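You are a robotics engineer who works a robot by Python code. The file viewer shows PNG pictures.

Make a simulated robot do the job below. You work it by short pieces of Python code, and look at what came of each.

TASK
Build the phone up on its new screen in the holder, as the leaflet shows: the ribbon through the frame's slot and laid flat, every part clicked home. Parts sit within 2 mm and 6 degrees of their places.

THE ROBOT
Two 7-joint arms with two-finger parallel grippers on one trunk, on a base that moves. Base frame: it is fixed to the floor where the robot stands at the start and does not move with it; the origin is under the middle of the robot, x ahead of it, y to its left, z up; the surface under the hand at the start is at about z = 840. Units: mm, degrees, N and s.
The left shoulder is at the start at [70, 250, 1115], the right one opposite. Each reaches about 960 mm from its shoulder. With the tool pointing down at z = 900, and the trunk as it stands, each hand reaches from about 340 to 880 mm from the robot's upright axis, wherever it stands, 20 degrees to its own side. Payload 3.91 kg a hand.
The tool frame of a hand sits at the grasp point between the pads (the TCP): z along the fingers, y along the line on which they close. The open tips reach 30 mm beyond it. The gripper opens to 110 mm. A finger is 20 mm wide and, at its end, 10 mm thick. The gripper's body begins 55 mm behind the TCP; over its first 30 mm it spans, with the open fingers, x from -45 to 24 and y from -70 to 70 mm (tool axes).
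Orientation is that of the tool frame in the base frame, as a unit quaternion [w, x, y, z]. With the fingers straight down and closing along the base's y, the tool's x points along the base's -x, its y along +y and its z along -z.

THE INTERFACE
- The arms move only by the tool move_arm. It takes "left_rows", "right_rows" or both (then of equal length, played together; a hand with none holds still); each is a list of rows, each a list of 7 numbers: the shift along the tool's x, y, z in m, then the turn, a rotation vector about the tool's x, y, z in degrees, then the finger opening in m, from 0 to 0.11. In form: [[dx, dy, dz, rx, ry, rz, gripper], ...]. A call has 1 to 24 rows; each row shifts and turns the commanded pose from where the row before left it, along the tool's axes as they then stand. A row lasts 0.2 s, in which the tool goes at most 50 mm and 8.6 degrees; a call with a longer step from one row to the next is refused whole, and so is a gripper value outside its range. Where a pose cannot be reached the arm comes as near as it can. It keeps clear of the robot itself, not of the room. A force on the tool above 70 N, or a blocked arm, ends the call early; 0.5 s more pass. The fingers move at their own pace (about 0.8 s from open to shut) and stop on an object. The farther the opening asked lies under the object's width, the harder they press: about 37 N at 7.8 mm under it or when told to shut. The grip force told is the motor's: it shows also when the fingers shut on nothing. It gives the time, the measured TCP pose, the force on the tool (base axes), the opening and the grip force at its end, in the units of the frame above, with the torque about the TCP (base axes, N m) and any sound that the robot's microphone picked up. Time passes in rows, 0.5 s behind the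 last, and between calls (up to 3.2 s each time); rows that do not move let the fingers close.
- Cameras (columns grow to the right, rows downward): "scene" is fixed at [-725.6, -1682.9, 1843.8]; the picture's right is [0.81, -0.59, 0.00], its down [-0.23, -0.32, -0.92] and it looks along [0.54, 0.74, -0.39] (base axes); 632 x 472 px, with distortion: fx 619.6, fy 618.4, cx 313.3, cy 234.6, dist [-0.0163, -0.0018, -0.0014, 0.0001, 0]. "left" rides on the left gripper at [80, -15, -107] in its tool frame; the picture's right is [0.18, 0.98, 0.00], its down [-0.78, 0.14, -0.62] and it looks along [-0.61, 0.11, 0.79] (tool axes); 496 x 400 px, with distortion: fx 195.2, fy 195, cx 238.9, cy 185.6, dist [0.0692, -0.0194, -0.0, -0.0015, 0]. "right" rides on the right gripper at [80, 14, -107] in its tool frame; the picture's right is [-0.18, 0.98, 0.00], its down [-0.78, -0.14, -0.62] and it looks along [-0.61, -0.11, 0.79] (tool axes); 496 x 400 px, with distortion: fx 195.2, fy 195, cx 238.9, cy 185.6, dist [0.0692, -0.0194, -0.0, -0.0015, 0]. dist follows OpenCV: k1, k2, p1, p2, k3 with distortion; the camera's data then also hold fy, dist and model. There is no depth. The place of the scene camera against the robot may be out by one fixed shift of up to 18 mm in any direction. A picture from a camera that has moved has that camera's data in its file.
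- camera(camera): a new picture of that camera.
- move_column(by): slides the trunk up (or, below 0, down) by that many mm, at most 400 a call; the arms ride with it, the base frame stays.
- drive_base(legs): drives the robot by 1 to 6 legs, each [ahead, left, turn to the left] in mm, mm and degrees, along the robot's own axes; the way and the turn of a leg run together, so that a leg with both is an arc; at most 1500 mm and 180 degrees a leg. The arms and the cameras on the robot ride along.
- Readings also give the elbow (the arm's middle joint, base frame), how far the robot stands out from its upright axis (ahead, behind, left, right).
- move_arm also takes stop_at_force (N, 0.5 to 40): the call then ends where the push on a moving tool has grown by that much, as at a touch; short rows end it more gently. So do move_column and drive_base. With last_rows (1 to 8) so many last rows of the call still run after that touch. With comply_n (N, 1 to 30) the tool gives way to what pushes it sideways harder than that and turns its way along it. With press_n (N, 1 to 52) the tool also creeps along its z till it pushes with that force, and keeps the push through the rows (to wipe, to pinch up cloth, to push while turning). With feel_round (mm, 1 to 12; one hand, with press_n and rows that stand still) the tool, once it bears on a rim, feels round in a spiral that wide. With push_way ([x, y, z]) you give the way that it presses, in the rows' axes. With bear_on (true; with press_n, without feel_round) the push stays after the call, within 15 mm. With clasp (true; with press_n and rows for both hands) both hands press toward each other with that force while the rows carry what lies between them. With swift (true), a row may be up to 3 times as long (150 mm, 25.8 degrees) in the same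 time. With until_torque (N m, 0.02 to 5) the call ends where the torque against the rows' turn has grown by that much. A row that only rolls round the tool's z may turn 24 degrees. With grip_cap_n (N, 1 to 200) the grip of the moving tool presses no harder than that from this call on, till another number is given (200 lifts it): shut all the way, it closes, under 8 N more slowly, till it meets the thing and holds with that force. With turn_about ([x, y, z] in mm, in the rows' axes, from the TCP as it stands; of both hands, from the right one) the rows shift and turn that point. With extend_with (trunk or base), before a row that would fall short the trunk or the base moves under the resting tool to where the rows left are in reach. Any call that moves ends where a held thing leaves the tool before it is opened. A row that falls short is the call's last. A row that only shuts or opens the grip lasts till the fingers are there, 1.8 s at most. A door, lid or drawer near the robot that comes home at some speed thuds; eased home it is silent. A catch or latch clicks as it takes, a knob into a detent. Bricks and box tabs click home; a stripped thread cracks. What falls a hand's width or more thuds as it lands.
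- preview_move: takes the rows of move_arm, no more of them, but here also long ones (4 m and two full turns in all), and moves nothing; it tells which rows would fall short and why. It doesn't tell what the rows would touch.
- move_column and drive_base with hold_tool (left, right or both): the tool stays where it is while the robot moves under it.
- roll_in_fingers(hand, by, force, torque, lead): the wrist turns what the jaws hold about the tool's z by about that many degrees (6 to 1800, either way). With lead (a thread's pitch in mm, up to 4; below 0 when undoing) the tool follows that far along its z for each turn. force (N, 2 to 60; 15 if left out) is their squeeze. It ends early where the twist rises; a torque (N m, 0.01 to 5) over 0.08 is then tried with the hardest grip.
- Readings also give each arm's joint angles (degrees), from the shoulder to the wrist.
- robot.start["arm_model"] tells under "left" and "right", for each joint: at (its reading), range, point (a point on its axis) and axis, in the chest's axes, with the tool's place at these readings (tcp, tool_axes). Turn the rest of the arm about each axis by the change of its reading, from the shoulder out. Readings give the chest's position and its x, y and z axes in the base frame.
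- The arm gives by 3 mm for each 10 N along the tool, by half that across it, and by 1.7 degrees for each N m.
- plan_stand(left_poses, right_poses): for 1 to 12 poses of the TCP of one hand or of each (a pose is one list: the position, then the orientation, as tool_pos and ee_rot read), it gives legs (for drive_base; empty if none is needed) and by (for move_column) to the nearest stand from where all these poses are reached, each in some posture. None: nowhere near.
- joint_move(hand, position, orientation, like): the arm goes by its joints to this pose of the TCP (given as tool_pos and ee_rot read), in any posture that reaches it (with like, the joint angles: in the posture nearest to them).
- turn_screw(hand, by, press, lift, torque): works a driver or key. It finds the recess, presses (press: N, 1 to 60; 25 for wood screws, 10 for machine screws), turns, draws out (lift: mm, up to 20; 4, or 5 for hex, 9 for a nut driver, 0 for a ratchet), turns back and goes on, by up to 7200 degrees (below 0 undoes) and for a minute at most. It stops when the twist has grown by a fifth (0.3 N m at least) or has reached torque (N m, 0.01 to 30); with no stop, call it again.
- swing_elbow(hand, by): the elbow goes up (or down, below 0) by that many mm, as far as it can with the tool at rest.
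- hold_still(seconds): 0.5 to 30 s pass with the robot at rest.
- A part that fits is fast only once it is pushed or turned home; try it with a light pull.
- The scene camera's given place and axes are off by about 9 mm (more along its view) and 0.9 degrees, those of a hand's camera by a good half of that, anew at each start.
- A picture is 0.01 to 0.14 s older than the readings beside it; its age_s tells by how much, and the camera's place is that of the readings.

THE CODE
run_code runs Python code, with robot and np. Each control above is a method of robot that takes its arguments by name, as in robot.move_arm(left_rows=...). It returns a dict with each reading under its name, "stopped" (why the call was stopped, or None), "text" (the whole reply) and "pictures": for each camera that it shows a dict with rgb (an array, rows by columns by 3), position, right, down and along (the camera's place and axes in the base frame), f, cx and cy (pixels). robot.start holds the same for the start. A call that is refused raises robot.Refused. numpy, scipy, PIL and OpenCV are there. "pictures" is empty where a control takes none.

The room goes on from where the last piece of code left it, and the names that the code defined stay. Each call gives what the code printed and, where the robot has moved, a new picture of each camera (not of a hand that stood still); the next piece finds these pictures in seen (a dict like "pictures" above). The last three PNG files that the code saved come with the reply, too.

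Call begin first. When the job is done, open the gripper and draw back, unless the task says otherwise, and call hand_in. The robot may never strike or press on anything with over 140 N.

Request:
begin()

```text
The code runs in /workdir/runs/start0.
time_s: 0.0
left_tool_pos: [603.3, 72.8, 1143.1]
left_ee_rot: [-0.001, 0.0, 1.0, -0.001]
left_ft_force: [-0.3, -0.4, 0.4]
left_wrist_torque: [-0.02, -0.03, 0.01]
left_gripper_width: 110.1
left_grasp_force: 0.1
left_joint angles: [99.9, 20.9, -70.9, 83.7, -82.8, 113.2, -114.2]
left_elbow: [442.9, 373.6, 1186.6]
right_tool_pos: [429.4, -259.6, 1098.6]
right_ee_rot: [-0.001, 0.001, 1.0, 0.0]
right_ft_force: [-0.7, 0.2, 0.2]
right_wrist_torque: [-0.06, 0.0, -0.03]
right_gripper_width: 110.1
right_grasp_force: 0.0
right_joint angles: [90.5, 55.7, -59.1, 124.4, -70.9, 115.2, -107.0]
right_elbow: [310.0, -570.6, 1128.4]
trunk travel left (down, up): [-550.0, 390.0]
robot x, y, heading: [2.7, -0.3, -0.2]
stands out: [658.0, 290.0, 456.0, 652.0]
chest position: [4.5, -0.7, 1114.1]
chest axes: [[1.0, 0.0, -0.004], [0.0, 1.0, 0.0009], [0.004, -0.0009, 1.0]]
at 0 s; pictures: scene, right, left
```

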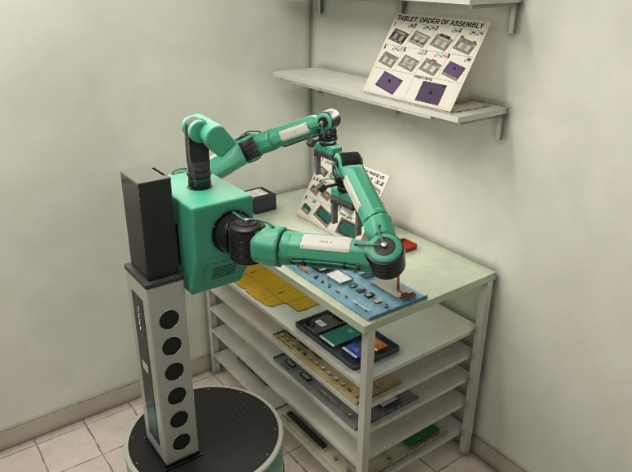

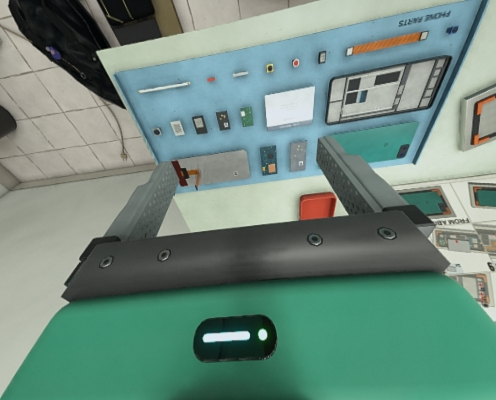

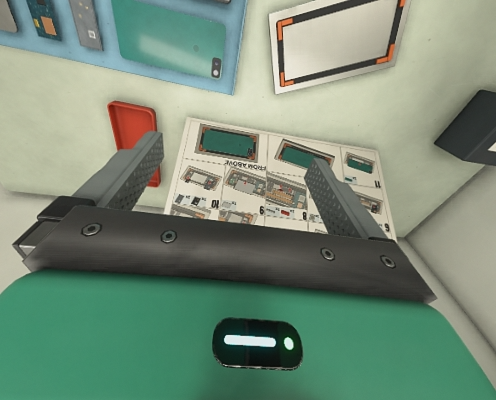

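```python
import numpy as np, cv2, os, time
from PIL import Image
print(os.getcwd())
s=robot.start
for k,v in s.items():
    if k not in('pictures',): print(k, v if k!='text' else '')
for k,p in s['pictures'].items():
    print(k,{a:(b if a!='rgb' else b.shape) for a,b in p.items()})
def up(img,f=3,name='a.png',box=None):
    if box is not None:
        x0,y0,x1,y1=box; img=img[y0:y1,x0:x1]
    im=cv2.resize(img,None,fx=f,fy=f,interpolation=cv2.INTER_CUBIC)
    Image.fromarray(im).save(name)
up(s['pictures']['scene']['rgb'],4,'a.png',(220,130,520,400))
up(s['pictures']['right']['rgb'][::-1,::-1].copy(),3,'b.png',(0,150,496,400))
up(s['pictures']['left']['rgb'][::-1,::-1].copy(),3,'c.png',(0,150,496,400))
```

```text
/workdir/runs/start0
stopped None
text 
time_s 0.0
left_tool_pos [603.3, 72.8, 1143.1]
left_ee_rot [-0.001, 0.0, 1.0, -0.001]
left_ft_force [-0.3, -0.4, 0.4]
left_wrist_torque [-0.02, -0.03, 0.01]
left_gripper_width 110.1
left_grasp_force 0.1
left_joint angles [99.9, 20.9, -70.9, 83.7, -82.8, 113.2, -114.2]
left_elbow [442.9, 373.6, 1186.6]
right_tool_pos [429.4, -259.6, 1098.6]
right_ee_rot [-0.001, 0.001, 1.0, 0.0]
right_ft_force [-0.7, 0.2, 0.2]
right_wrist_torque [-0.06, 0.0, -0.03]
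right_gripper_width 110.1
right_grasp_force 0.0
right_joint angles [90.5, 55.7, -59.1, 124.4, -70.9, 115.2, -107.0]
right_elbow [310.0, -570.6, 1128.4]
trunk travel left (down, up) [-550.0, 390.0]
robot x, y, heading [2.7, -0.3, -0.2]
stands out [658.0, 290.0, 456.0, 652.0]
chest position [4.5, -0.7, 1114.1]
chest axes [[1.0, 0.0, -0.004], [0.0, 1.0, 0.0009], [0.004, -0.0009, 1.0]]
arm_model {'left': {'at': [99.9, 20.91, -70.88, 83.73, -82.77, 113.24, -114.16], 'range': [[-66.0, 170.0], [-23.0, 147.0], [-147.0, 147.0], [2.0, 144.0], [-164.0, 164.0], [-115.0, 115.0], [-172.0, 172.0]], 'point': [[65.6, 175.4, 0.4], [65.6, 251.0, 0.4], [175.9, 293.8, 20.1], [438.9, 376.1, 73.6], [500.8, 285.9, 123.2], [594.6, 75.1, 223.3], [595.0, 75.0, 168.3]], 'axis': [[0.0, -1.0, 0.0009], [-0.1759, 0.0008, 0.9844], [-0.9196, -0.357, -0.164], [0.2812, -0.3067, -0.9093], [-0.3731, 0.8381, -0.398], [0.9125, 0.409, 0.0059], [-0.0069, 0.001, 1.0]], 'slides': [False, False, False, False, False, False, False], 'tcp': [595.9, 74.9, 33.3], 'tool_axes': [[-1.0, 0.0002, -0.0069], [0.0002, 1.0, -0.001], [0.0069, -0.001, -1.0]]}, 'right': {'at': [90.53, 55.74, -59.12, 124.43, -70.94, 115.16, -106.97], 'range': [[-66.0, 170.0], [-23.0, 147.0], [-147.0, 147.0], [2.0, 144.0], [-164.0, 164.0], [-115.0, 115.0], [-172.0, 172.0]], 'point': [[65.6, -173.4, 0.7], [65.6, -249.0, 0.8], [133.1, -348.2, 1.8], [304.8, -570.0, 14.5], [353.0, -475.6, 71.0], [418.7, -257.7, 178.2], [419.0, -257.7, 123.2]], 'axis': [[0.0, -1.0, 0.0009], [0.0131, -0.0009, -0.9999], [0.5629, -0.8265, 0.0081], [-0.4354, -0.2882, 0.8528], [0.2612, 0.8662, 0.4261], [-0.9565, 0.2918, -0.0069], [0.0069, -0.001, -1.0]], 'slides': [False, False, False, False, False, False, False], 'tcp': [420.0, -257.8, -11.8], 'tool_axes': [[-1.0, -0.0001, -0.0069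], [-0.0001, 1.0, -0.001], [0.0069, -0.001, -1.0]]}}
scene {'position': array([ -725.6, -1682.9,  1843.8]), 'right': array([ 0.809 , -0.5878,  0.    ]), 'down': array([-0.2314, -0.3186, -0.9192]), 'along': array([ 0.5403,  0.7437, -0.3938]), 'f': 619.6, 'cx': 313.3, 'cy': 234.6, 'fy': 618.4, 'dist': array([-0.0163, -0.0018, -0.0014,  0.0001,  0.    ]), 'model': 'radial', 'age_s': 0.106, 'rgb': (472, 632, 3)}
right {'position': array([ 347.8, -245.1, 1206.2]), 'right': array([0.1785, 0.9839, 0.0014]), 'down': array([ 0.7761, -0.1417,  0.6145]), 'along': array([ 0.6049, -0.1085, -0.7889]), 'f': 195.2, 'cx': 238.9, 'cy': 185.6, 'fy': 195.0, 'dist': array([ 0.0692, -0.0194, -0.    , -0.0015,  0.    ]), 'model': 'radial', 'age_s': 0.108, 'rgb': (400, 496, 3)}
left {'position': array([ 523.8,   58.1, 1251.6]), 'right': array([-1.771e-01,  9.842e-01, -4.000e-04]), 'down': array([0.7763, 0.1399, 0.6147]), 'along': array([ 0.605 ,  0.1085, -0.7888]), 'f': 195.2, 'cx': 238.9, 'cy': 185.6, 'fy': 195.0, 'dist': array([ 0.0692, -0.0194, -0.    , -0.0015,  0.    ]), 'model': 'radial', 'age_s': 0.099, 'rgb': (400, 496, 3)}
at 0 s; pictures: a.png, b.png, c.png
```

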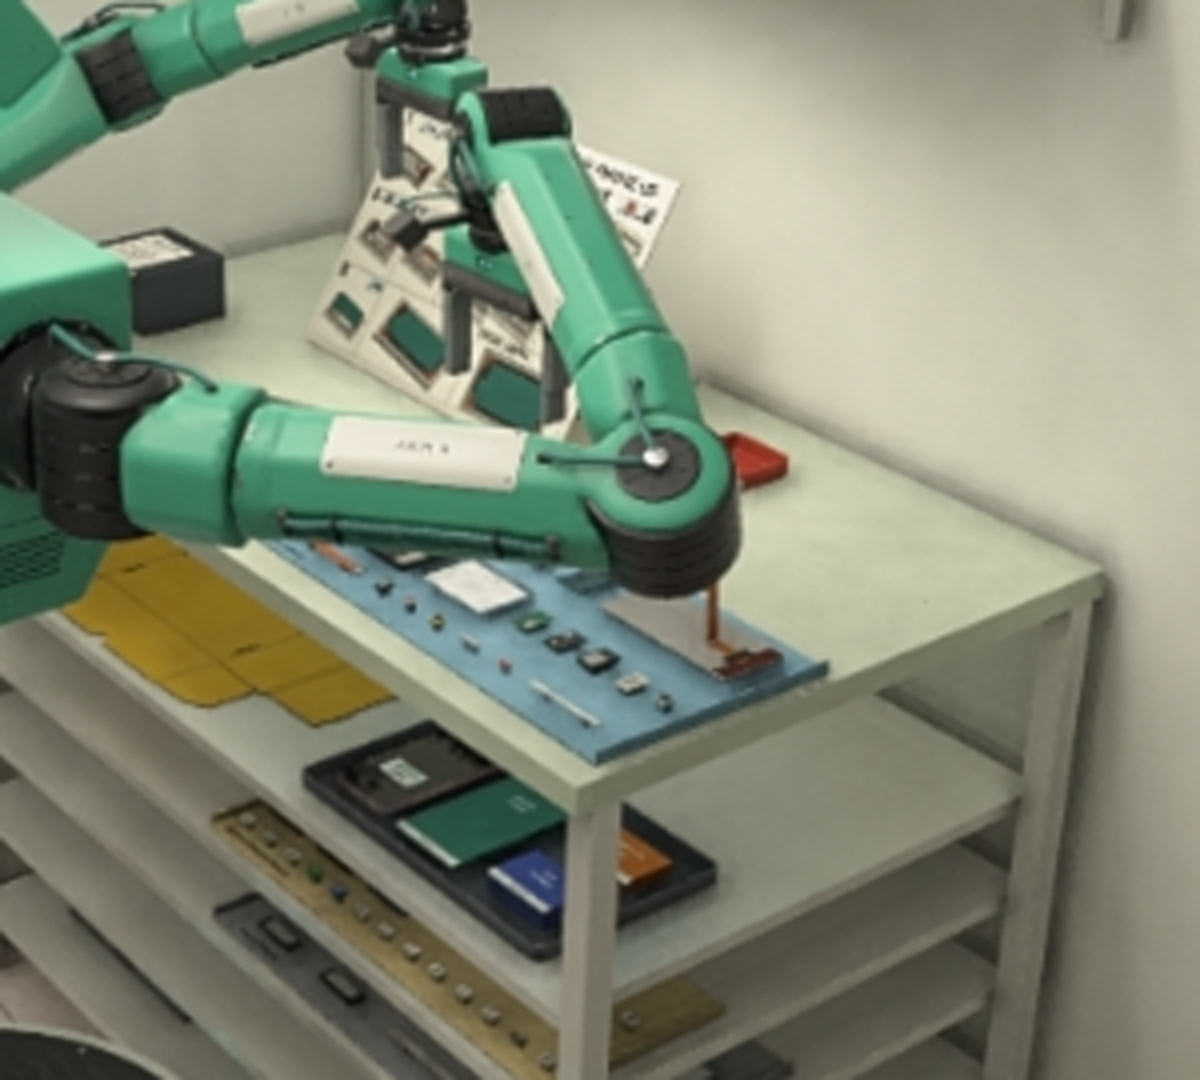

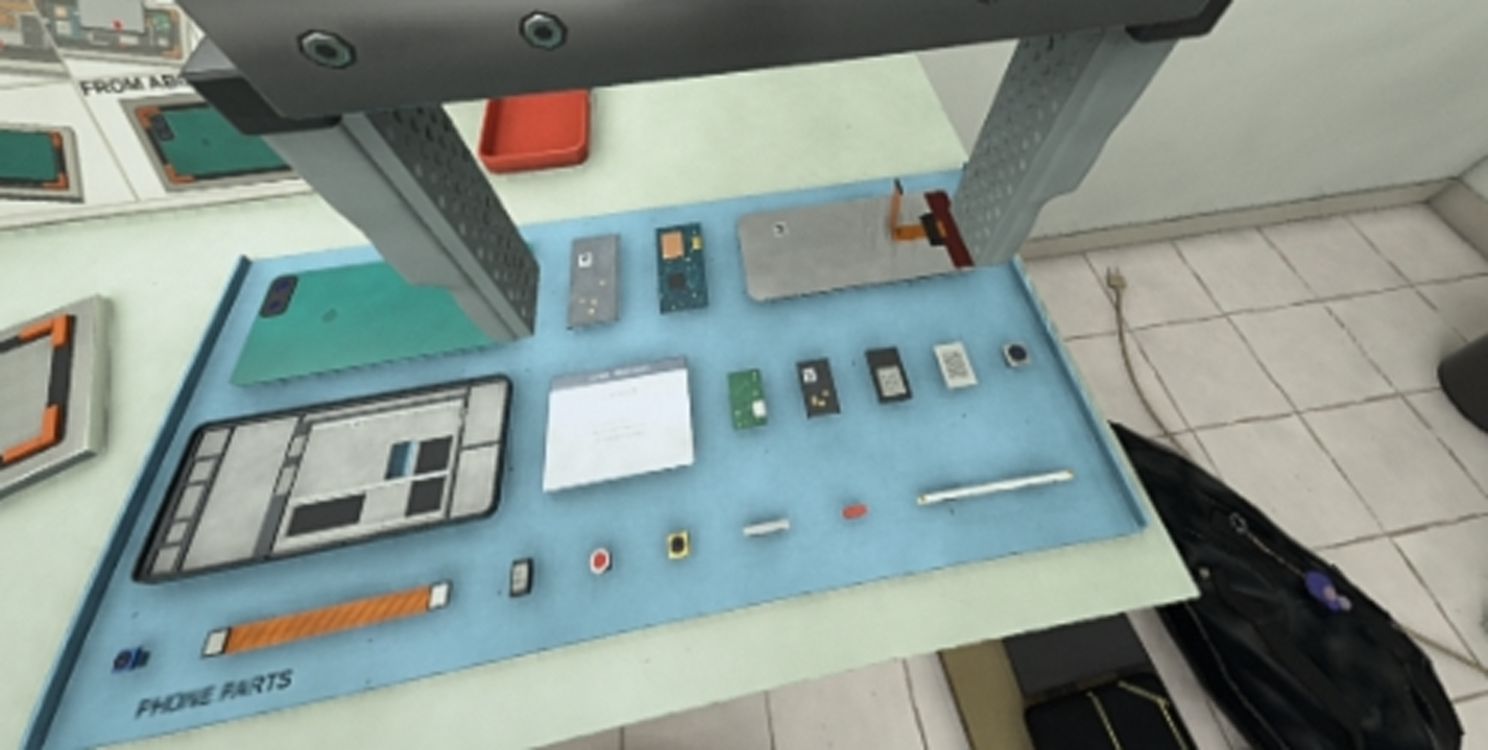

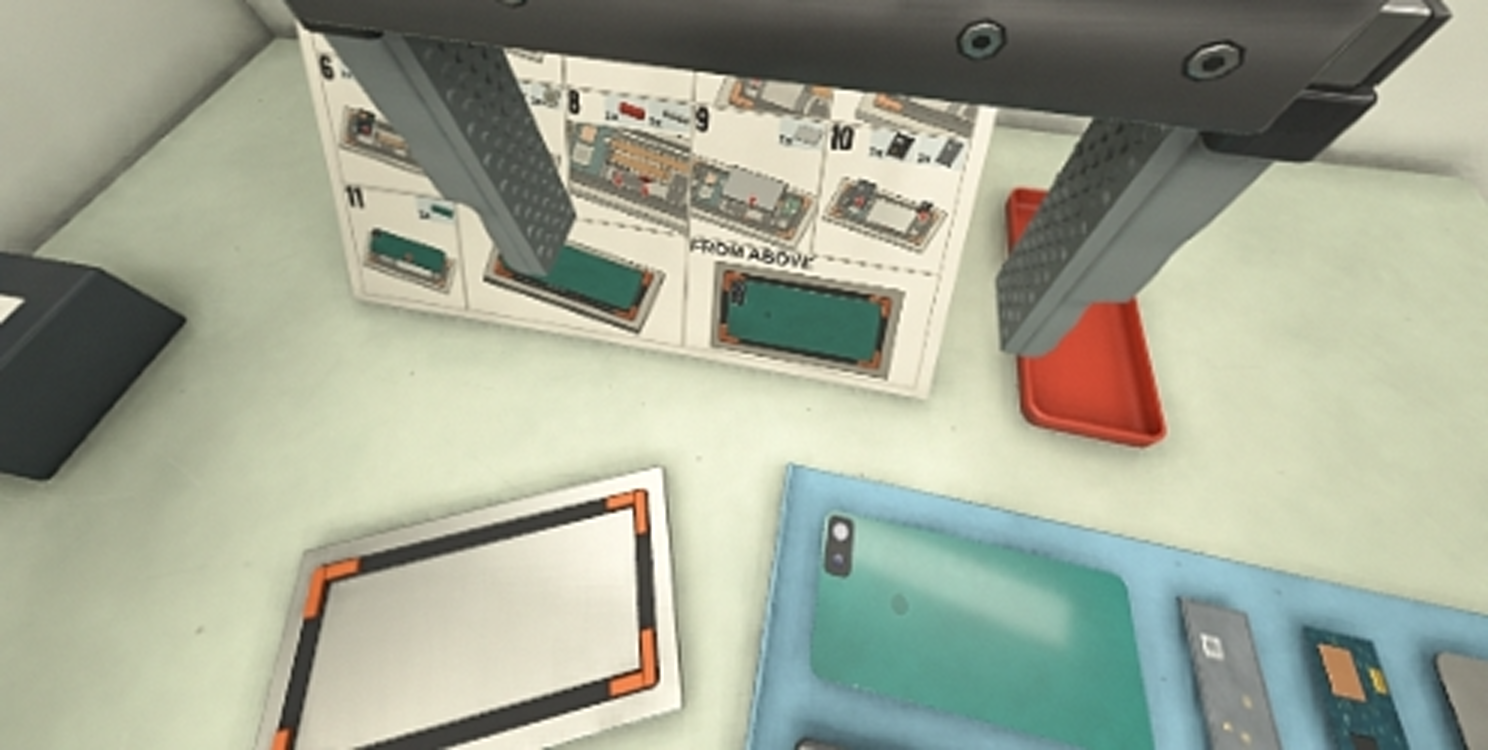

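```python
from scipy.spatial.transform import Rotation as Rot
np.set_printoptions(precision=2,suppress=True,linewidth=150)
def q2R(q): return Rot.from_quat([q[1],q[2],q[3],q[0]]).as_matrix()
def R2q(R):
    q=Rot.from_matrix(R).as_quat(); return [q[3],q[0],q[1],q[2]]
def Kof(p): return np.array([[p['f'],0,p['cx']],[0,p.get('fy',p['f']),p['cy']],[0,0,1.]])
def Rc(p):
    M=np.array([p['right'],p['down'],p['along']]).T
    U,_,Vt=np.linalg.svd(M); return U@Vt
def rays(p,uv):
    uv=np.array(uv,float).reshape(-1,1,2)
    n=cv2.undistortPointsIter(uv,Kof(p),np.array(p['dist'],float),None,None,(cv2.TERM_CRITERIA_COUNT|cv2.TERM_CRITERIA_EPS,50,1e-9)).reshape(-1,2)
    d=np.c_[n,np.ones(len(n))]@Rc(p).T
    return d/np.linalg.norm(d,axis=1)[:,None]
def onz(p,uv,z):
    d=rays(p,uv); o=np.array(p['position'],float)
    t=(z-o[2])/d[:,2]; return o+d*t[:,None]
def proj(p,X):
    X=np.array(X,float).reshape(-1,3); c=(X-np.array(p['position']))@Rc(p)
    x=c[:,0]/c[:,2]; y=c[:,1]/c[:,2]; k1,k2,p1,p2,k3=p['dist']
    r2=x*x+y*y; r2c=np.minimum(r2,3.5); g=1+k1*r2c+k2*r2c*r2c+k3*r2c**3
    xd=x*g+2*p1*x*y+p2*(r2+2*x*x); yd=y*g+p1*(r2+2*y*y)+2*p2*x*y
    u=p['f']*xd+p['cx']; v=p.get('fy',p['f'])*yd+p['cy']
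    u[c[:,2]<=0]=-1e4
    return np.c_[u,v]
def tri(obs):
    A=np.zeros((3,3)); b=np.zeros(3)
    for p,uv in obs:
        d=rays(p,[uv])[0]; M=np.eye(3)-np.outer(d,d); A+=M; b+=M@np.array(p['position'])
    X=np.linalg.solve(A,b)
    return X,[np.round(proj(p,X)[0]-np.array(uv),1) for p,uv in obs]
L0=s['pictures']['left'];R0=s['pictures']['right'];S0=s['pictures']['scene']
def f3(x,y): return (495-(x/3-1/3),399-(y/3-1/3))
print('leaflet bottom',onz(L0,[f3(357,300),f3(928,400)],840))
print('holder',onz(L0,[f3(305,550),f3(663,465),f3(682,708)],845))
print('mat',onz(L0,[f3(790,465)],845),onz(R0,[f3(245,258),f3(1145,525),f3(965,165)],845))
print('box',onz(L0,[f3(185,320),f3(48,478)],840))
print('red',onz(L0,[f3(1160,440),f3(1015,190)],845))
print('scene leaflet',onz(S0,[(220+308/4,130+340/4)],840))
for uv in [(220+682/4,130+182/4)]:
    for z in (1000,1050,1100,1150): print(onz(S0,[uv],z))
```

```text
leaflet bottom [[1376.33  849.61  840.  ]
 [1262.05  -15.84  840.  ]]
holder [[ 866.04  575.48  845.  ]
 [1064.79  278.38  845.  ]
 [ 755.85  171.27  845.  ]]
mat [[1090.94  136.06  845.  ]] [[1456.1   329.28  845.  ]
 [ 694.19 -648.52  845.  ]
 [1699.45 -870.57  845.  ]]
box [[1263.89 1039.88  840.  ]
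 [ 919.86  908.83  840.  ]]
red [[1204.64 -276.01  845.  ]
 [2051.82 -166.04  845.  ]]
scene leaflet [[723.33 434.59 840.  ]]
[[1103.55  250.05 1000.  ]]
[[ 995.16  135.51 1050.  ]]
[[ 886.77   20.97 1100.  ]]
[[ 778.39  -93.57 1150.  ]]
at 0 s; pictures: none, as the robot has not moved
```

```python
def f3(x,y): return (495-(x/3-1/3),399-(y/3-1/3+150))
print('leaflet bottom',onz(L0,[f3(357,300),f3(928,400)],840))
print('holder',onz(L0,[f3(305,550),f3(663,465),f3(682,708)],845))
print('mat',onz(L0,[f3(790,465)],845),onz(R0,[f3(245,258),f3(1145,525),f3(965,165)],845))
print('box',onz(L0,[f3(185,320),f3(48,478)],840))
print('red',onz(L0,[f3(1160,440),f3(1015,190)],845))
print('table',onz(L0,[f3(280,42),f3(1480,182)],840),onz(R0,[f3(1200,597),f3(915,55)],840))
```

```text
leaflet bottom [[680.67 404.69 840.  ]
 [678.98 -25.28 840.  ]]
holder [[529.04 331.94 845.  ]
 [605.49 141.66 845.  ]
 [499.04  98.98 845.  ]]
mat [[619.65  61.87 845.  ]] [[ 632.29   74.3   845.  ]
 [ 369.95 -449.22  845.  ]
 [ 622.79 -453.99  845.  ]]
box [[645.83 514.95 840.  ]
 [538.52 514.94 840.  ]]
red [[ 680.1  -169.28  845.  ]
 [ 874.9   -96.18  845.  ]]
table [[ 945.16  662.63  840.  ]
 [ 956.31 -477.35  840.  ]] [[ 337.72 -460.37  840.  ]
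 [ 766.41 -462.24  840.  ]]
at 0 s; pictures: none, as the robot has not moved
```

```python
import pickle
ST={'r':robot.start}
GR={'left':0.11,'right':0.11}
LOG=[]
def upd(r):
    ST['r']=r; return r
def pose(h):
    r=ST['r']; return np.array(r[h+'_tool_pos'],float), q2R(r[h+'_ee_rot'])
RD=np.diag([-1.,1,-1])
def Rz(a): return Rot.from_euler('z',a,degrees=True).as_matrix()
def Ry(a): return Rot.from_euler('y',a,degrees=True).as_matrix()
def Rx(a): return Rot.from_euler('x',a,degrees=True).as_matrix()
def Rdown(yaw=0,tilt=0): return Rz(yaw)@Ry(-tilt)@RD   # tilt>0: fingers point away from camera side (forward)
def mkrows(p0,R0_,p1,R1,g,step=40,astep=7,nmin=1):
    rv=Rot.from_matrix(R0_.T@R1).as_rotvec(degrees=True)
    n=int(max(nmin,np.ceil(np.linalg.norm(p1-p0)/step),np.ceil(np.linalg.norm(rv)/astep)))
    rows=[];Rk=R0_.copy()
    dR=Rot.from_rotvec(rv/n,degrees=True).as_matrix()
    for i in range(n):
        d=Rk.T@((p1-p0)/n)/1000
        rows.append([float(x) for x in (*d,*(rv/n),g)]); Rk=Rk@dR
    return rows
def show(h,r=None):
    r=r or ST['r']; p,R=pose(h)
    e=Rot.from_matrix(R@RD.T).as_euler('ZYX',degrees=True)
    print(h,'p',p,'ypr',e,'F',r.get(h+'_ft_force'),'w',r.get(h+'_gripper_width'),'gf',r.get(h+'_grasp_force'),'stop',r.get('stopped'))
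def goto(h,p=None,R=None,g=None,step=40,astep=7,nmin=1,quiet=False,**kw):
    p0,R0_=pose(h)
    p=p0 if p is None else np.array(p,float); R=R0_ if R is None else R
    if g is not None: GR[h]=g/1000
    rows=mkrows(p0,R0_,p,R,GR[h],step,astep,nmin)
    for i in range(0,len(rows),24):
        r=upd(robot.move_arm(**{h+'_rows':rows[i:i+24]},**kw))
        if r['stopped']: break
    if not quiet: show(h)
    return r
def prev(h,p,R):
    p0,R0_=pose(h)
    rows=mkrows(p0,R0_,np.array(p,float),R,GR[h],200,30)
    return robot.preview_move(**{h+'_rows':rows})['text']
def cam(h):
    r=robot.camera(camera=h); return r['pictures'][h]
CAMT={'left':np.array([80,-15,-107.]),'right':np.array([80,14,-107.])}
def rect(p,O,ex,ey,w,h,res):
    # O: top-left point; ex: right; ey: down; w,h in mm; res px/mm
    u,v=np.meshgrid((np.arange(int(w*res))+.5)/res,(np.arange(int(h*res))+.5)/res)
    X=np.array(O)+u[...,None]*np.array(ex)+v[...,None]*np.array(ey)
    uv=proj(p,X.reshape(-1,3)).reshape(u.shape+(2,)).astype(np.float32)
    return cv2.remap(p['rgb'],uv[...,0],uv[...,1],cv2.INTER_CUBIC)
def save(im,n): Image.fromarray(np.clip(im,0,255).astype(np.uint8)).save(n)
R=Rdown(0,55); print(R)
c=np.array([520,190,1080.]); p=c-R@CAMT['left']; print(p)
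print(prev('left',p,R))
```

```text
[[-0.57  0.    0.82]
 [ 0.    1.    0.  ]
 [-0.82  0.   -0.57]]
[ 653.54  205.   1084.16]
every row is in reach
at 0 s; pictures: scene
```

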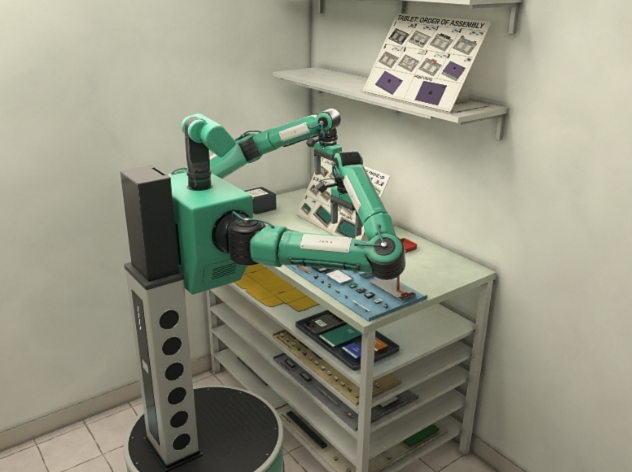

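```python
r=goto('left',p,R)
print(r['text']); print(r['pictures'].keys())
P=cam('left')
save(cv2.resize(P['rgb'][::-1,::-1],None,fx=3,fy=3,interpolation=cv2.INTER_CUBIC),'a.png')
```

```text
left p [ 654.9  205.9 1082.9] ypr [  0.   -54.92   0.  ] F [0.2, -0.4, 0.1] w 110.1 gf 0.0 stop None
time_s: 2.1
left_tool_pos: [654.9, 205.9, 1082.9]
left_ee_rot: [0.461, 0.0, 0.887, 0.0]
left_ft_force: [0.2, -0.4, 0.1]
left_wrist_torque: [0.01, -0.03, -0.02]
left_gripper_width: 110.1
left_grasp_force: 0.0
left_joint angles: [97.1, 49.4, -85.5, 117.3, -133.1, 76.4, -108.1]
left_elbow: [343.2, 539.8, 1151.5]
right_tool_pos: [429.7, -258.8, 1099.6]
right_ee_rot: [-0.001, 0.001, 1.0, 0.001]
right_ft_force: [0.6, -0.1, 0.6]
right_wrist_torque: [0.02, 0.0, 0.01]
right_gripper_width: 110.1
right_grasp_force: 0.1
right_joint angles: [90.6, 55.7, -59.1, 124.2, -70.8, 115.3, -107.1]
right_elbow: [309.8, -570.8, 1125.4]
left joints allow a turn about the tool's z of: [70.0, -320.0]
trunk travel left (down, up): [-550.0, 390.0]
robot x, y, heading: [2.7, -0.3, -0.2]
stands out: [686.0, 290.0, 612.0, 651.0]
chest position: [4.8, 0.7, 1113.9]
chest axes: [[1.0, -0.0001, -0.0035], [0.0001, 1.0, -0.0001], [0.0035, 0.0001, 1.0]]
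dict_keys([])
at 2 s; pictures: scene, left, a.png
```

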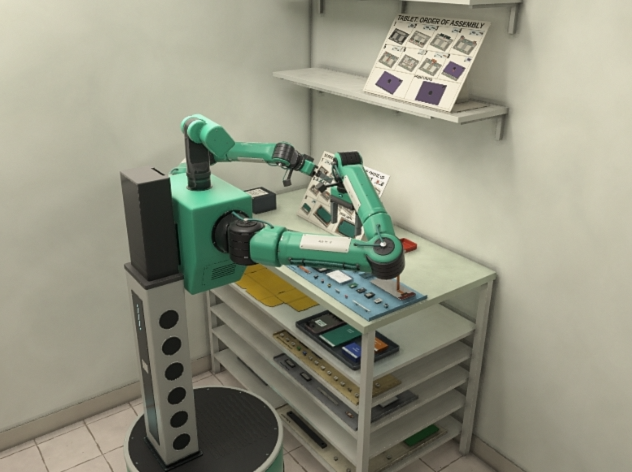

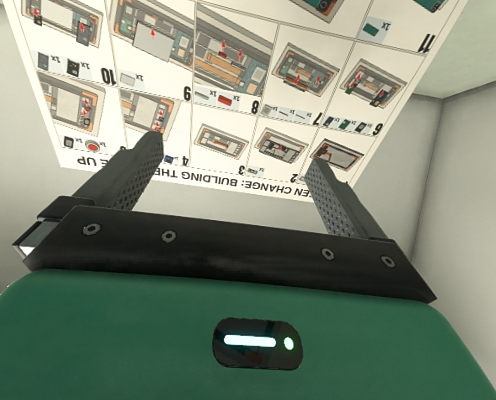

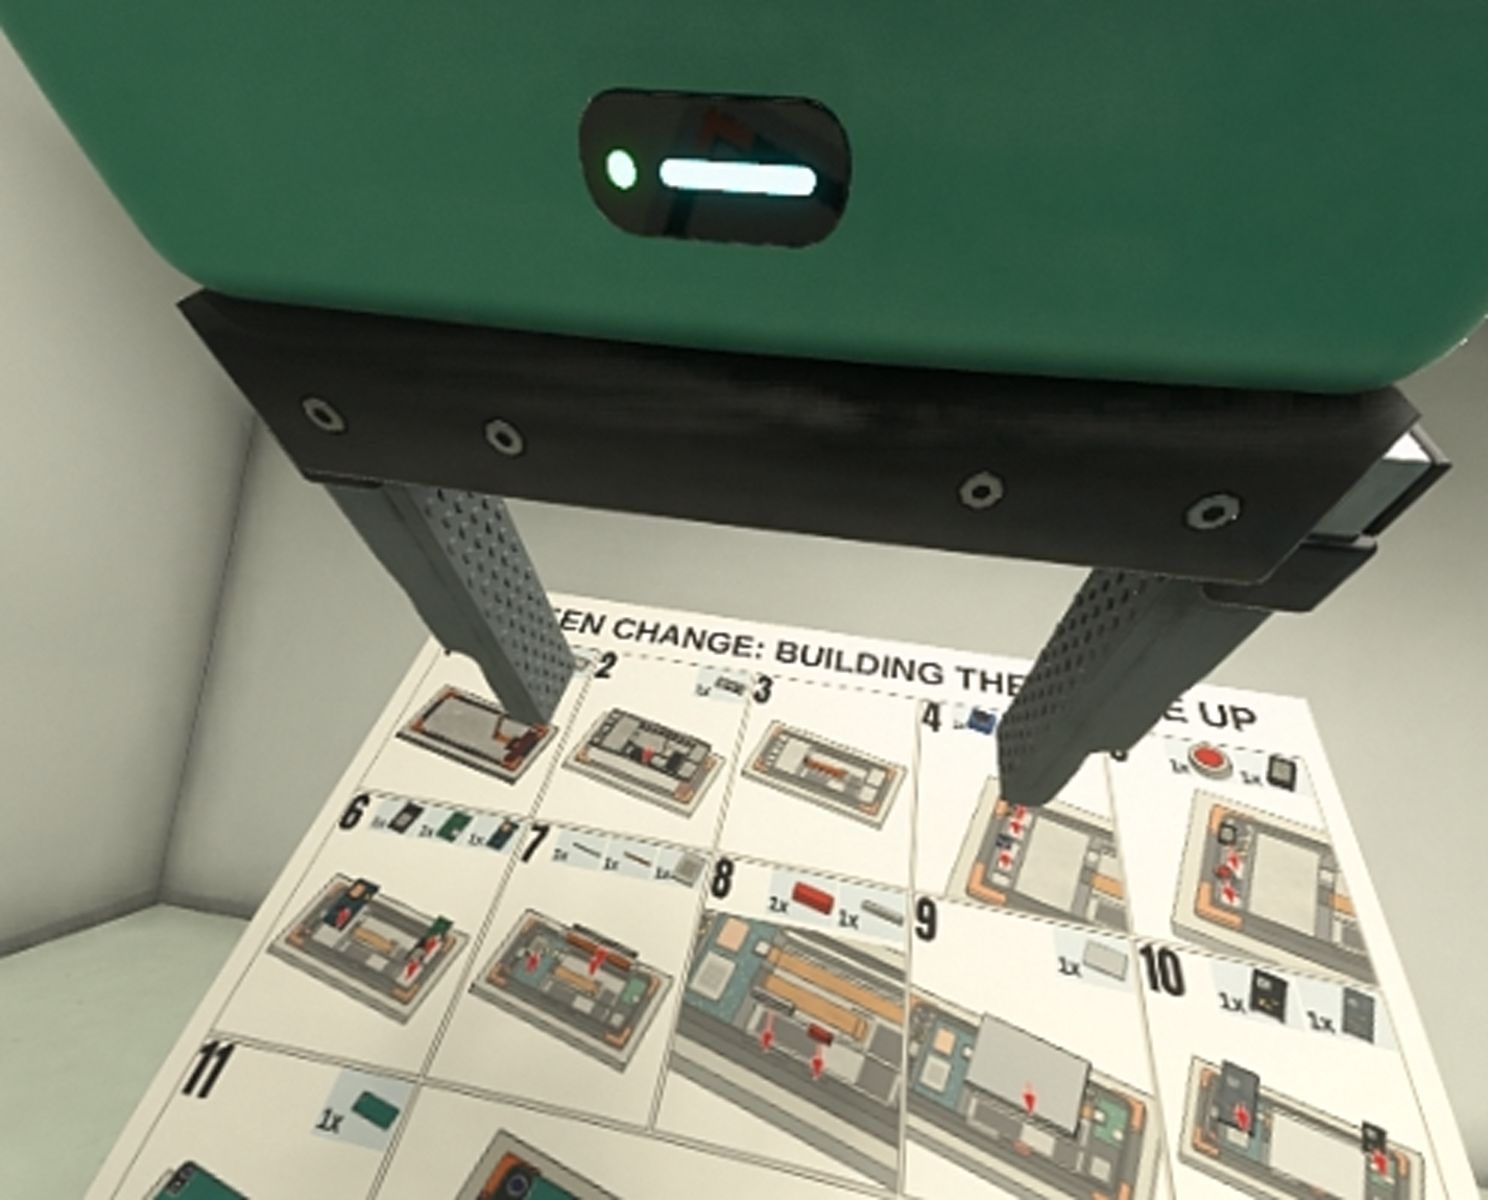

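```python
def g3(x,y): return (495-(x/3-1/3),399-(y/3-1/3))
PL1=P
pts=[]
for a,b in [((702,120),(926,920)),((841,138),(1163,968)),((354,198),(215,1068)),((327,68),(353,810)),((574,102),(722,877)),((442,211),(376,1108)),((632,111),(815,897))]:
    X,e=tri([(L0,f3(*a)),(P,g3(*b))]); print(X,e); pts.append(X)
pts=np.array(pts+[[680.67,404.69,840],[678.98,-25.28,840]])
c0=pts.mean(0); n=np.linalg.svd(pts-c0)[2][2]; n=n*np.sign(n[2]); print(c0,n)
def onplane(p,uv,c0,n):
    d=rays(p,uv); o=np.array(p['position']); t=((c0-o)@n)/(d@n); return o+d*t[:,None]
print(onplane(P,[g3(1305,700)],c0,n))
```

```text
[767.9  142.69 993.02] [array([-0.7, -0.8]), array([1.2, 1.5])]
[767.5   57.49 993.77] [array([-0.4, -0.7]), array([1.3, 1.3])]
[722.18 384.93 917.53] [array([-1.5, -0.4]), array([2. , 1.7])]
[771.19 391.97 992.32] [array([-0.7, -0.2]), array([0.7, 0.5])]
[769.15 225.31 993.12] [array([-0.8, -0.6]), array([0.9, 1.1])]
[723.65 324.39 914.88] [array([-0.7, -0.4]), array([0.9, 1.3])]
[767.25 186.75 993.47] [array([-0.9, -0.8]), array([1.2, 1.5])]
[738.72 232.55 942.01] [-0.86  0.    0.5 ]
[[ 831.4   -26.21 1103.29]]
at 2 s; pictures: none, as the robot has not moved
```

```python
LN=np.array([-0.864,0,0.503]); LU=np.array([0.503,0,0.864]); LO=np.array([679.5,0,840.])
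def lp(y,v,d=0): return LO+np.array([0,y,0])+v*LU+d*LN
def lview(y,v,d=157,off=33,h='left'):
    R=Rdown(0,60); c=lp(y,v-off,d); p=c-R@CAMT[h]
    goto(h,p,R,quiet=True,step=30); return cam(h)
def lrect(P,y,v,w=96,hh=96,res=8): return rect(P,lp(y+w/2,v+hh/2),[0,-1,0],-LU,w,hh,res)
LP={}
ys=[356,273,190,107,24]
for i,y in enumerate(ys):
    LP[i+1]=lview(y,232)
    show('left')
save(np.hstack([lrect(LP[i+1],ys[i],232) for i in (0,1)]),'a.png')
save(np.hstack([lrect(LP[i+1],ys[i],232) for i in (2,3)]),'b.png')
save(np.hstack([lrect(LP[i+1],ys[i],232) for i in (4,)]),'c.png')
```

```text
left p [ 776.6  371.  1111.3] ypr [ -0.51 -60.1    0.43] F [-0.1, 0.1, -0.8] w 110.1 gf 0.1 stop None
left p [ 776.9  288.1 1106.5] ypr [ -0.63 -60.1    0.63] F [0.1, -0.5, 1.1] w 110.1 gf 0.1 stop None
left p [ 775.6  204.4 1107.7] ypr [  1.22 -60.    -0.97] F [0.1, 0.2, -0.1] w 110.1 gf 0.0 stop None
left p [ 777.   122.2 1105.9] ypr [  0.32 -60.26  -0.32] F [0.3, 0.2, 0.0] w 110.1 gf 0.1 stop None
left p [ 777.1   40.  1105.8] ypr [ -0.31 -59.75   0.31] F [-0.2, 0.5, 0.6] w 110.1 gf 0.0 stop None
at 10 s; pictures: scene, left, a.png, b.png, c.png
```

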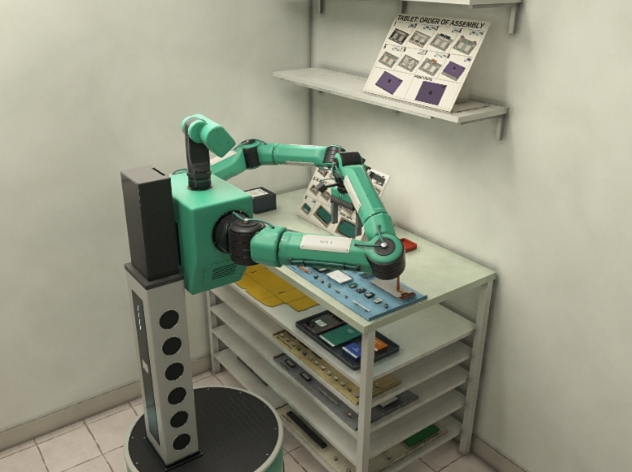

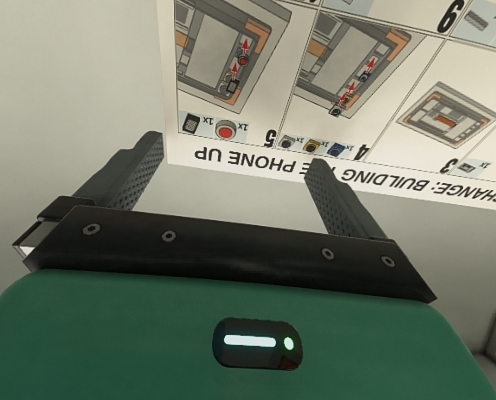

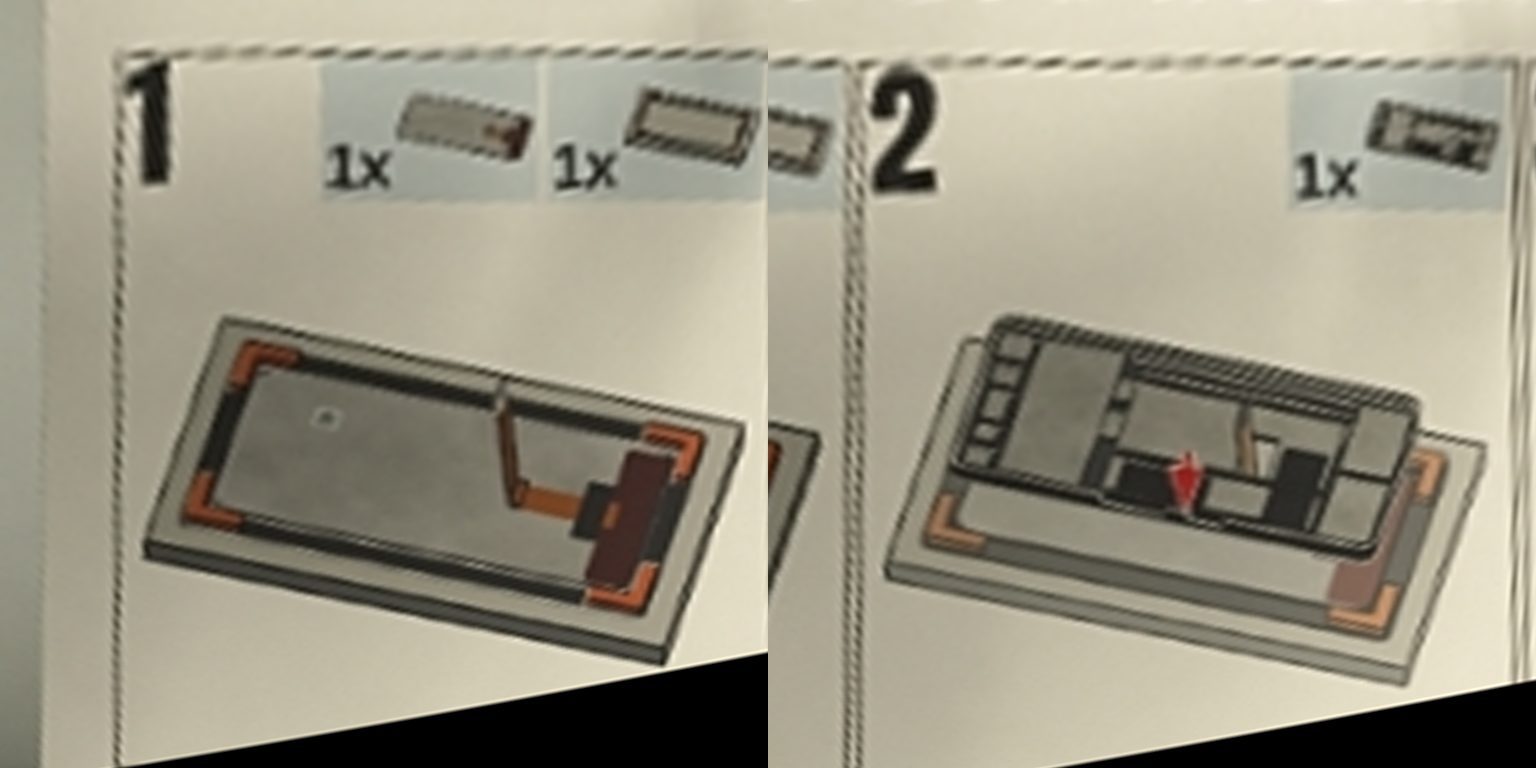

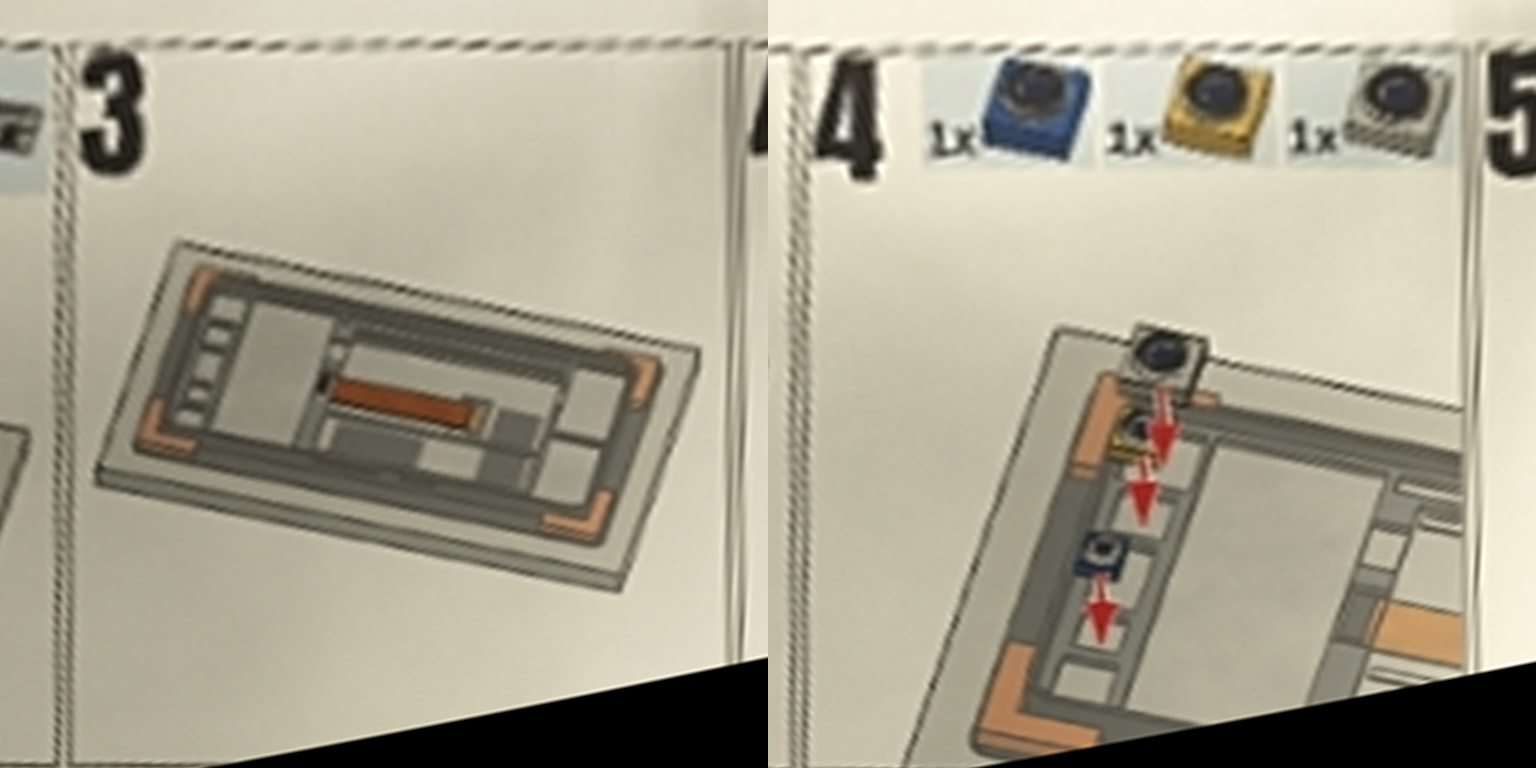

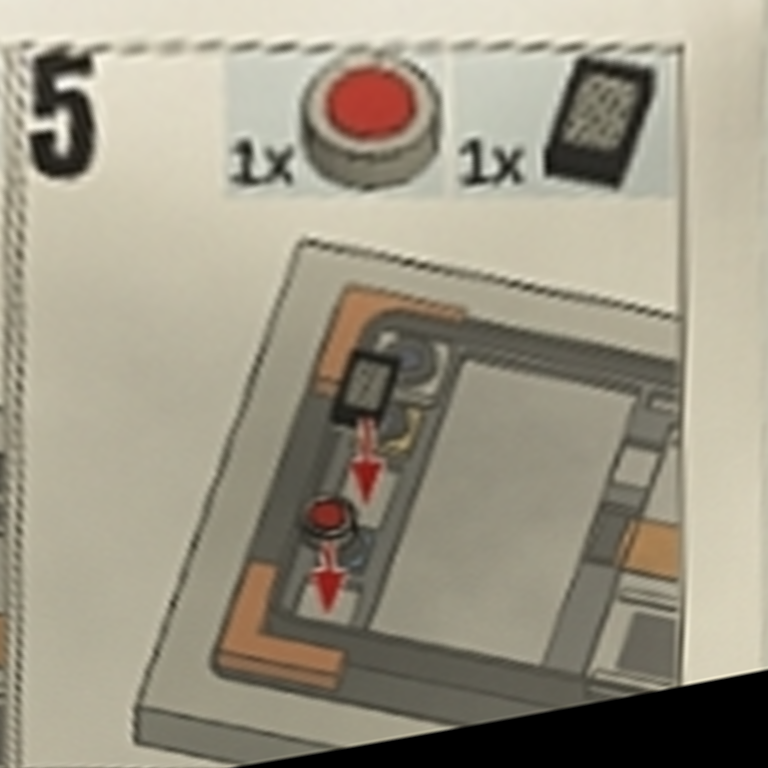

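```python
goto('left',pose('left')[0]+LN*15,quiet=True)
for i in (4,3,2,1,0):
    LP[i+6]=lview(ys[i],140,off=45,d=155)
    show('left')
save(np.hstack([lrect(LP[i+6],ys[i],140) for i in (0,1)]),'a.png')
save(np.hstack([lrect(LP[i+6],ys[i],140) for i in (2,3)]),'b.png')
save(np.hstack([lrect(LP[i+6],ys[i],140) for i in (4,)]),'c.png')
```

```text
left p [ 726.6   36.1 1014.6] ypr [ -0.4  -60.     0.23] F [-0.6, 0.2, -0.5] w 110.1 gf 0.0 stop None
left p [ 727.1  124.1 1016.1] ypr [ -0.4  -60.     0.23] F [-0.1, 0.1, -0.8] w 110.1 gf 0.1 stop None
left p [ 724.   205.  1016.6] ypr [  0.51 -59.9   -0.43] F [-0.2, -0.2, 0.9] w 110.1 gf 0.1 stop None
left p [ 726.2  287.2 1015. ] ypr [  0.51 -59.9   -0.43] F [0.5, 0.0, 0.1] w 110.1 gf 0.1 stop None
left p [ 724.7  370.8 1016.9] ypr [ -0.15 -60.     0.48] F [0.0, 0.0, -1.0] w 110.1 gf 0.1 stop None
at 16 s; pictures: scene, left, a.png, b.png, c.png
```

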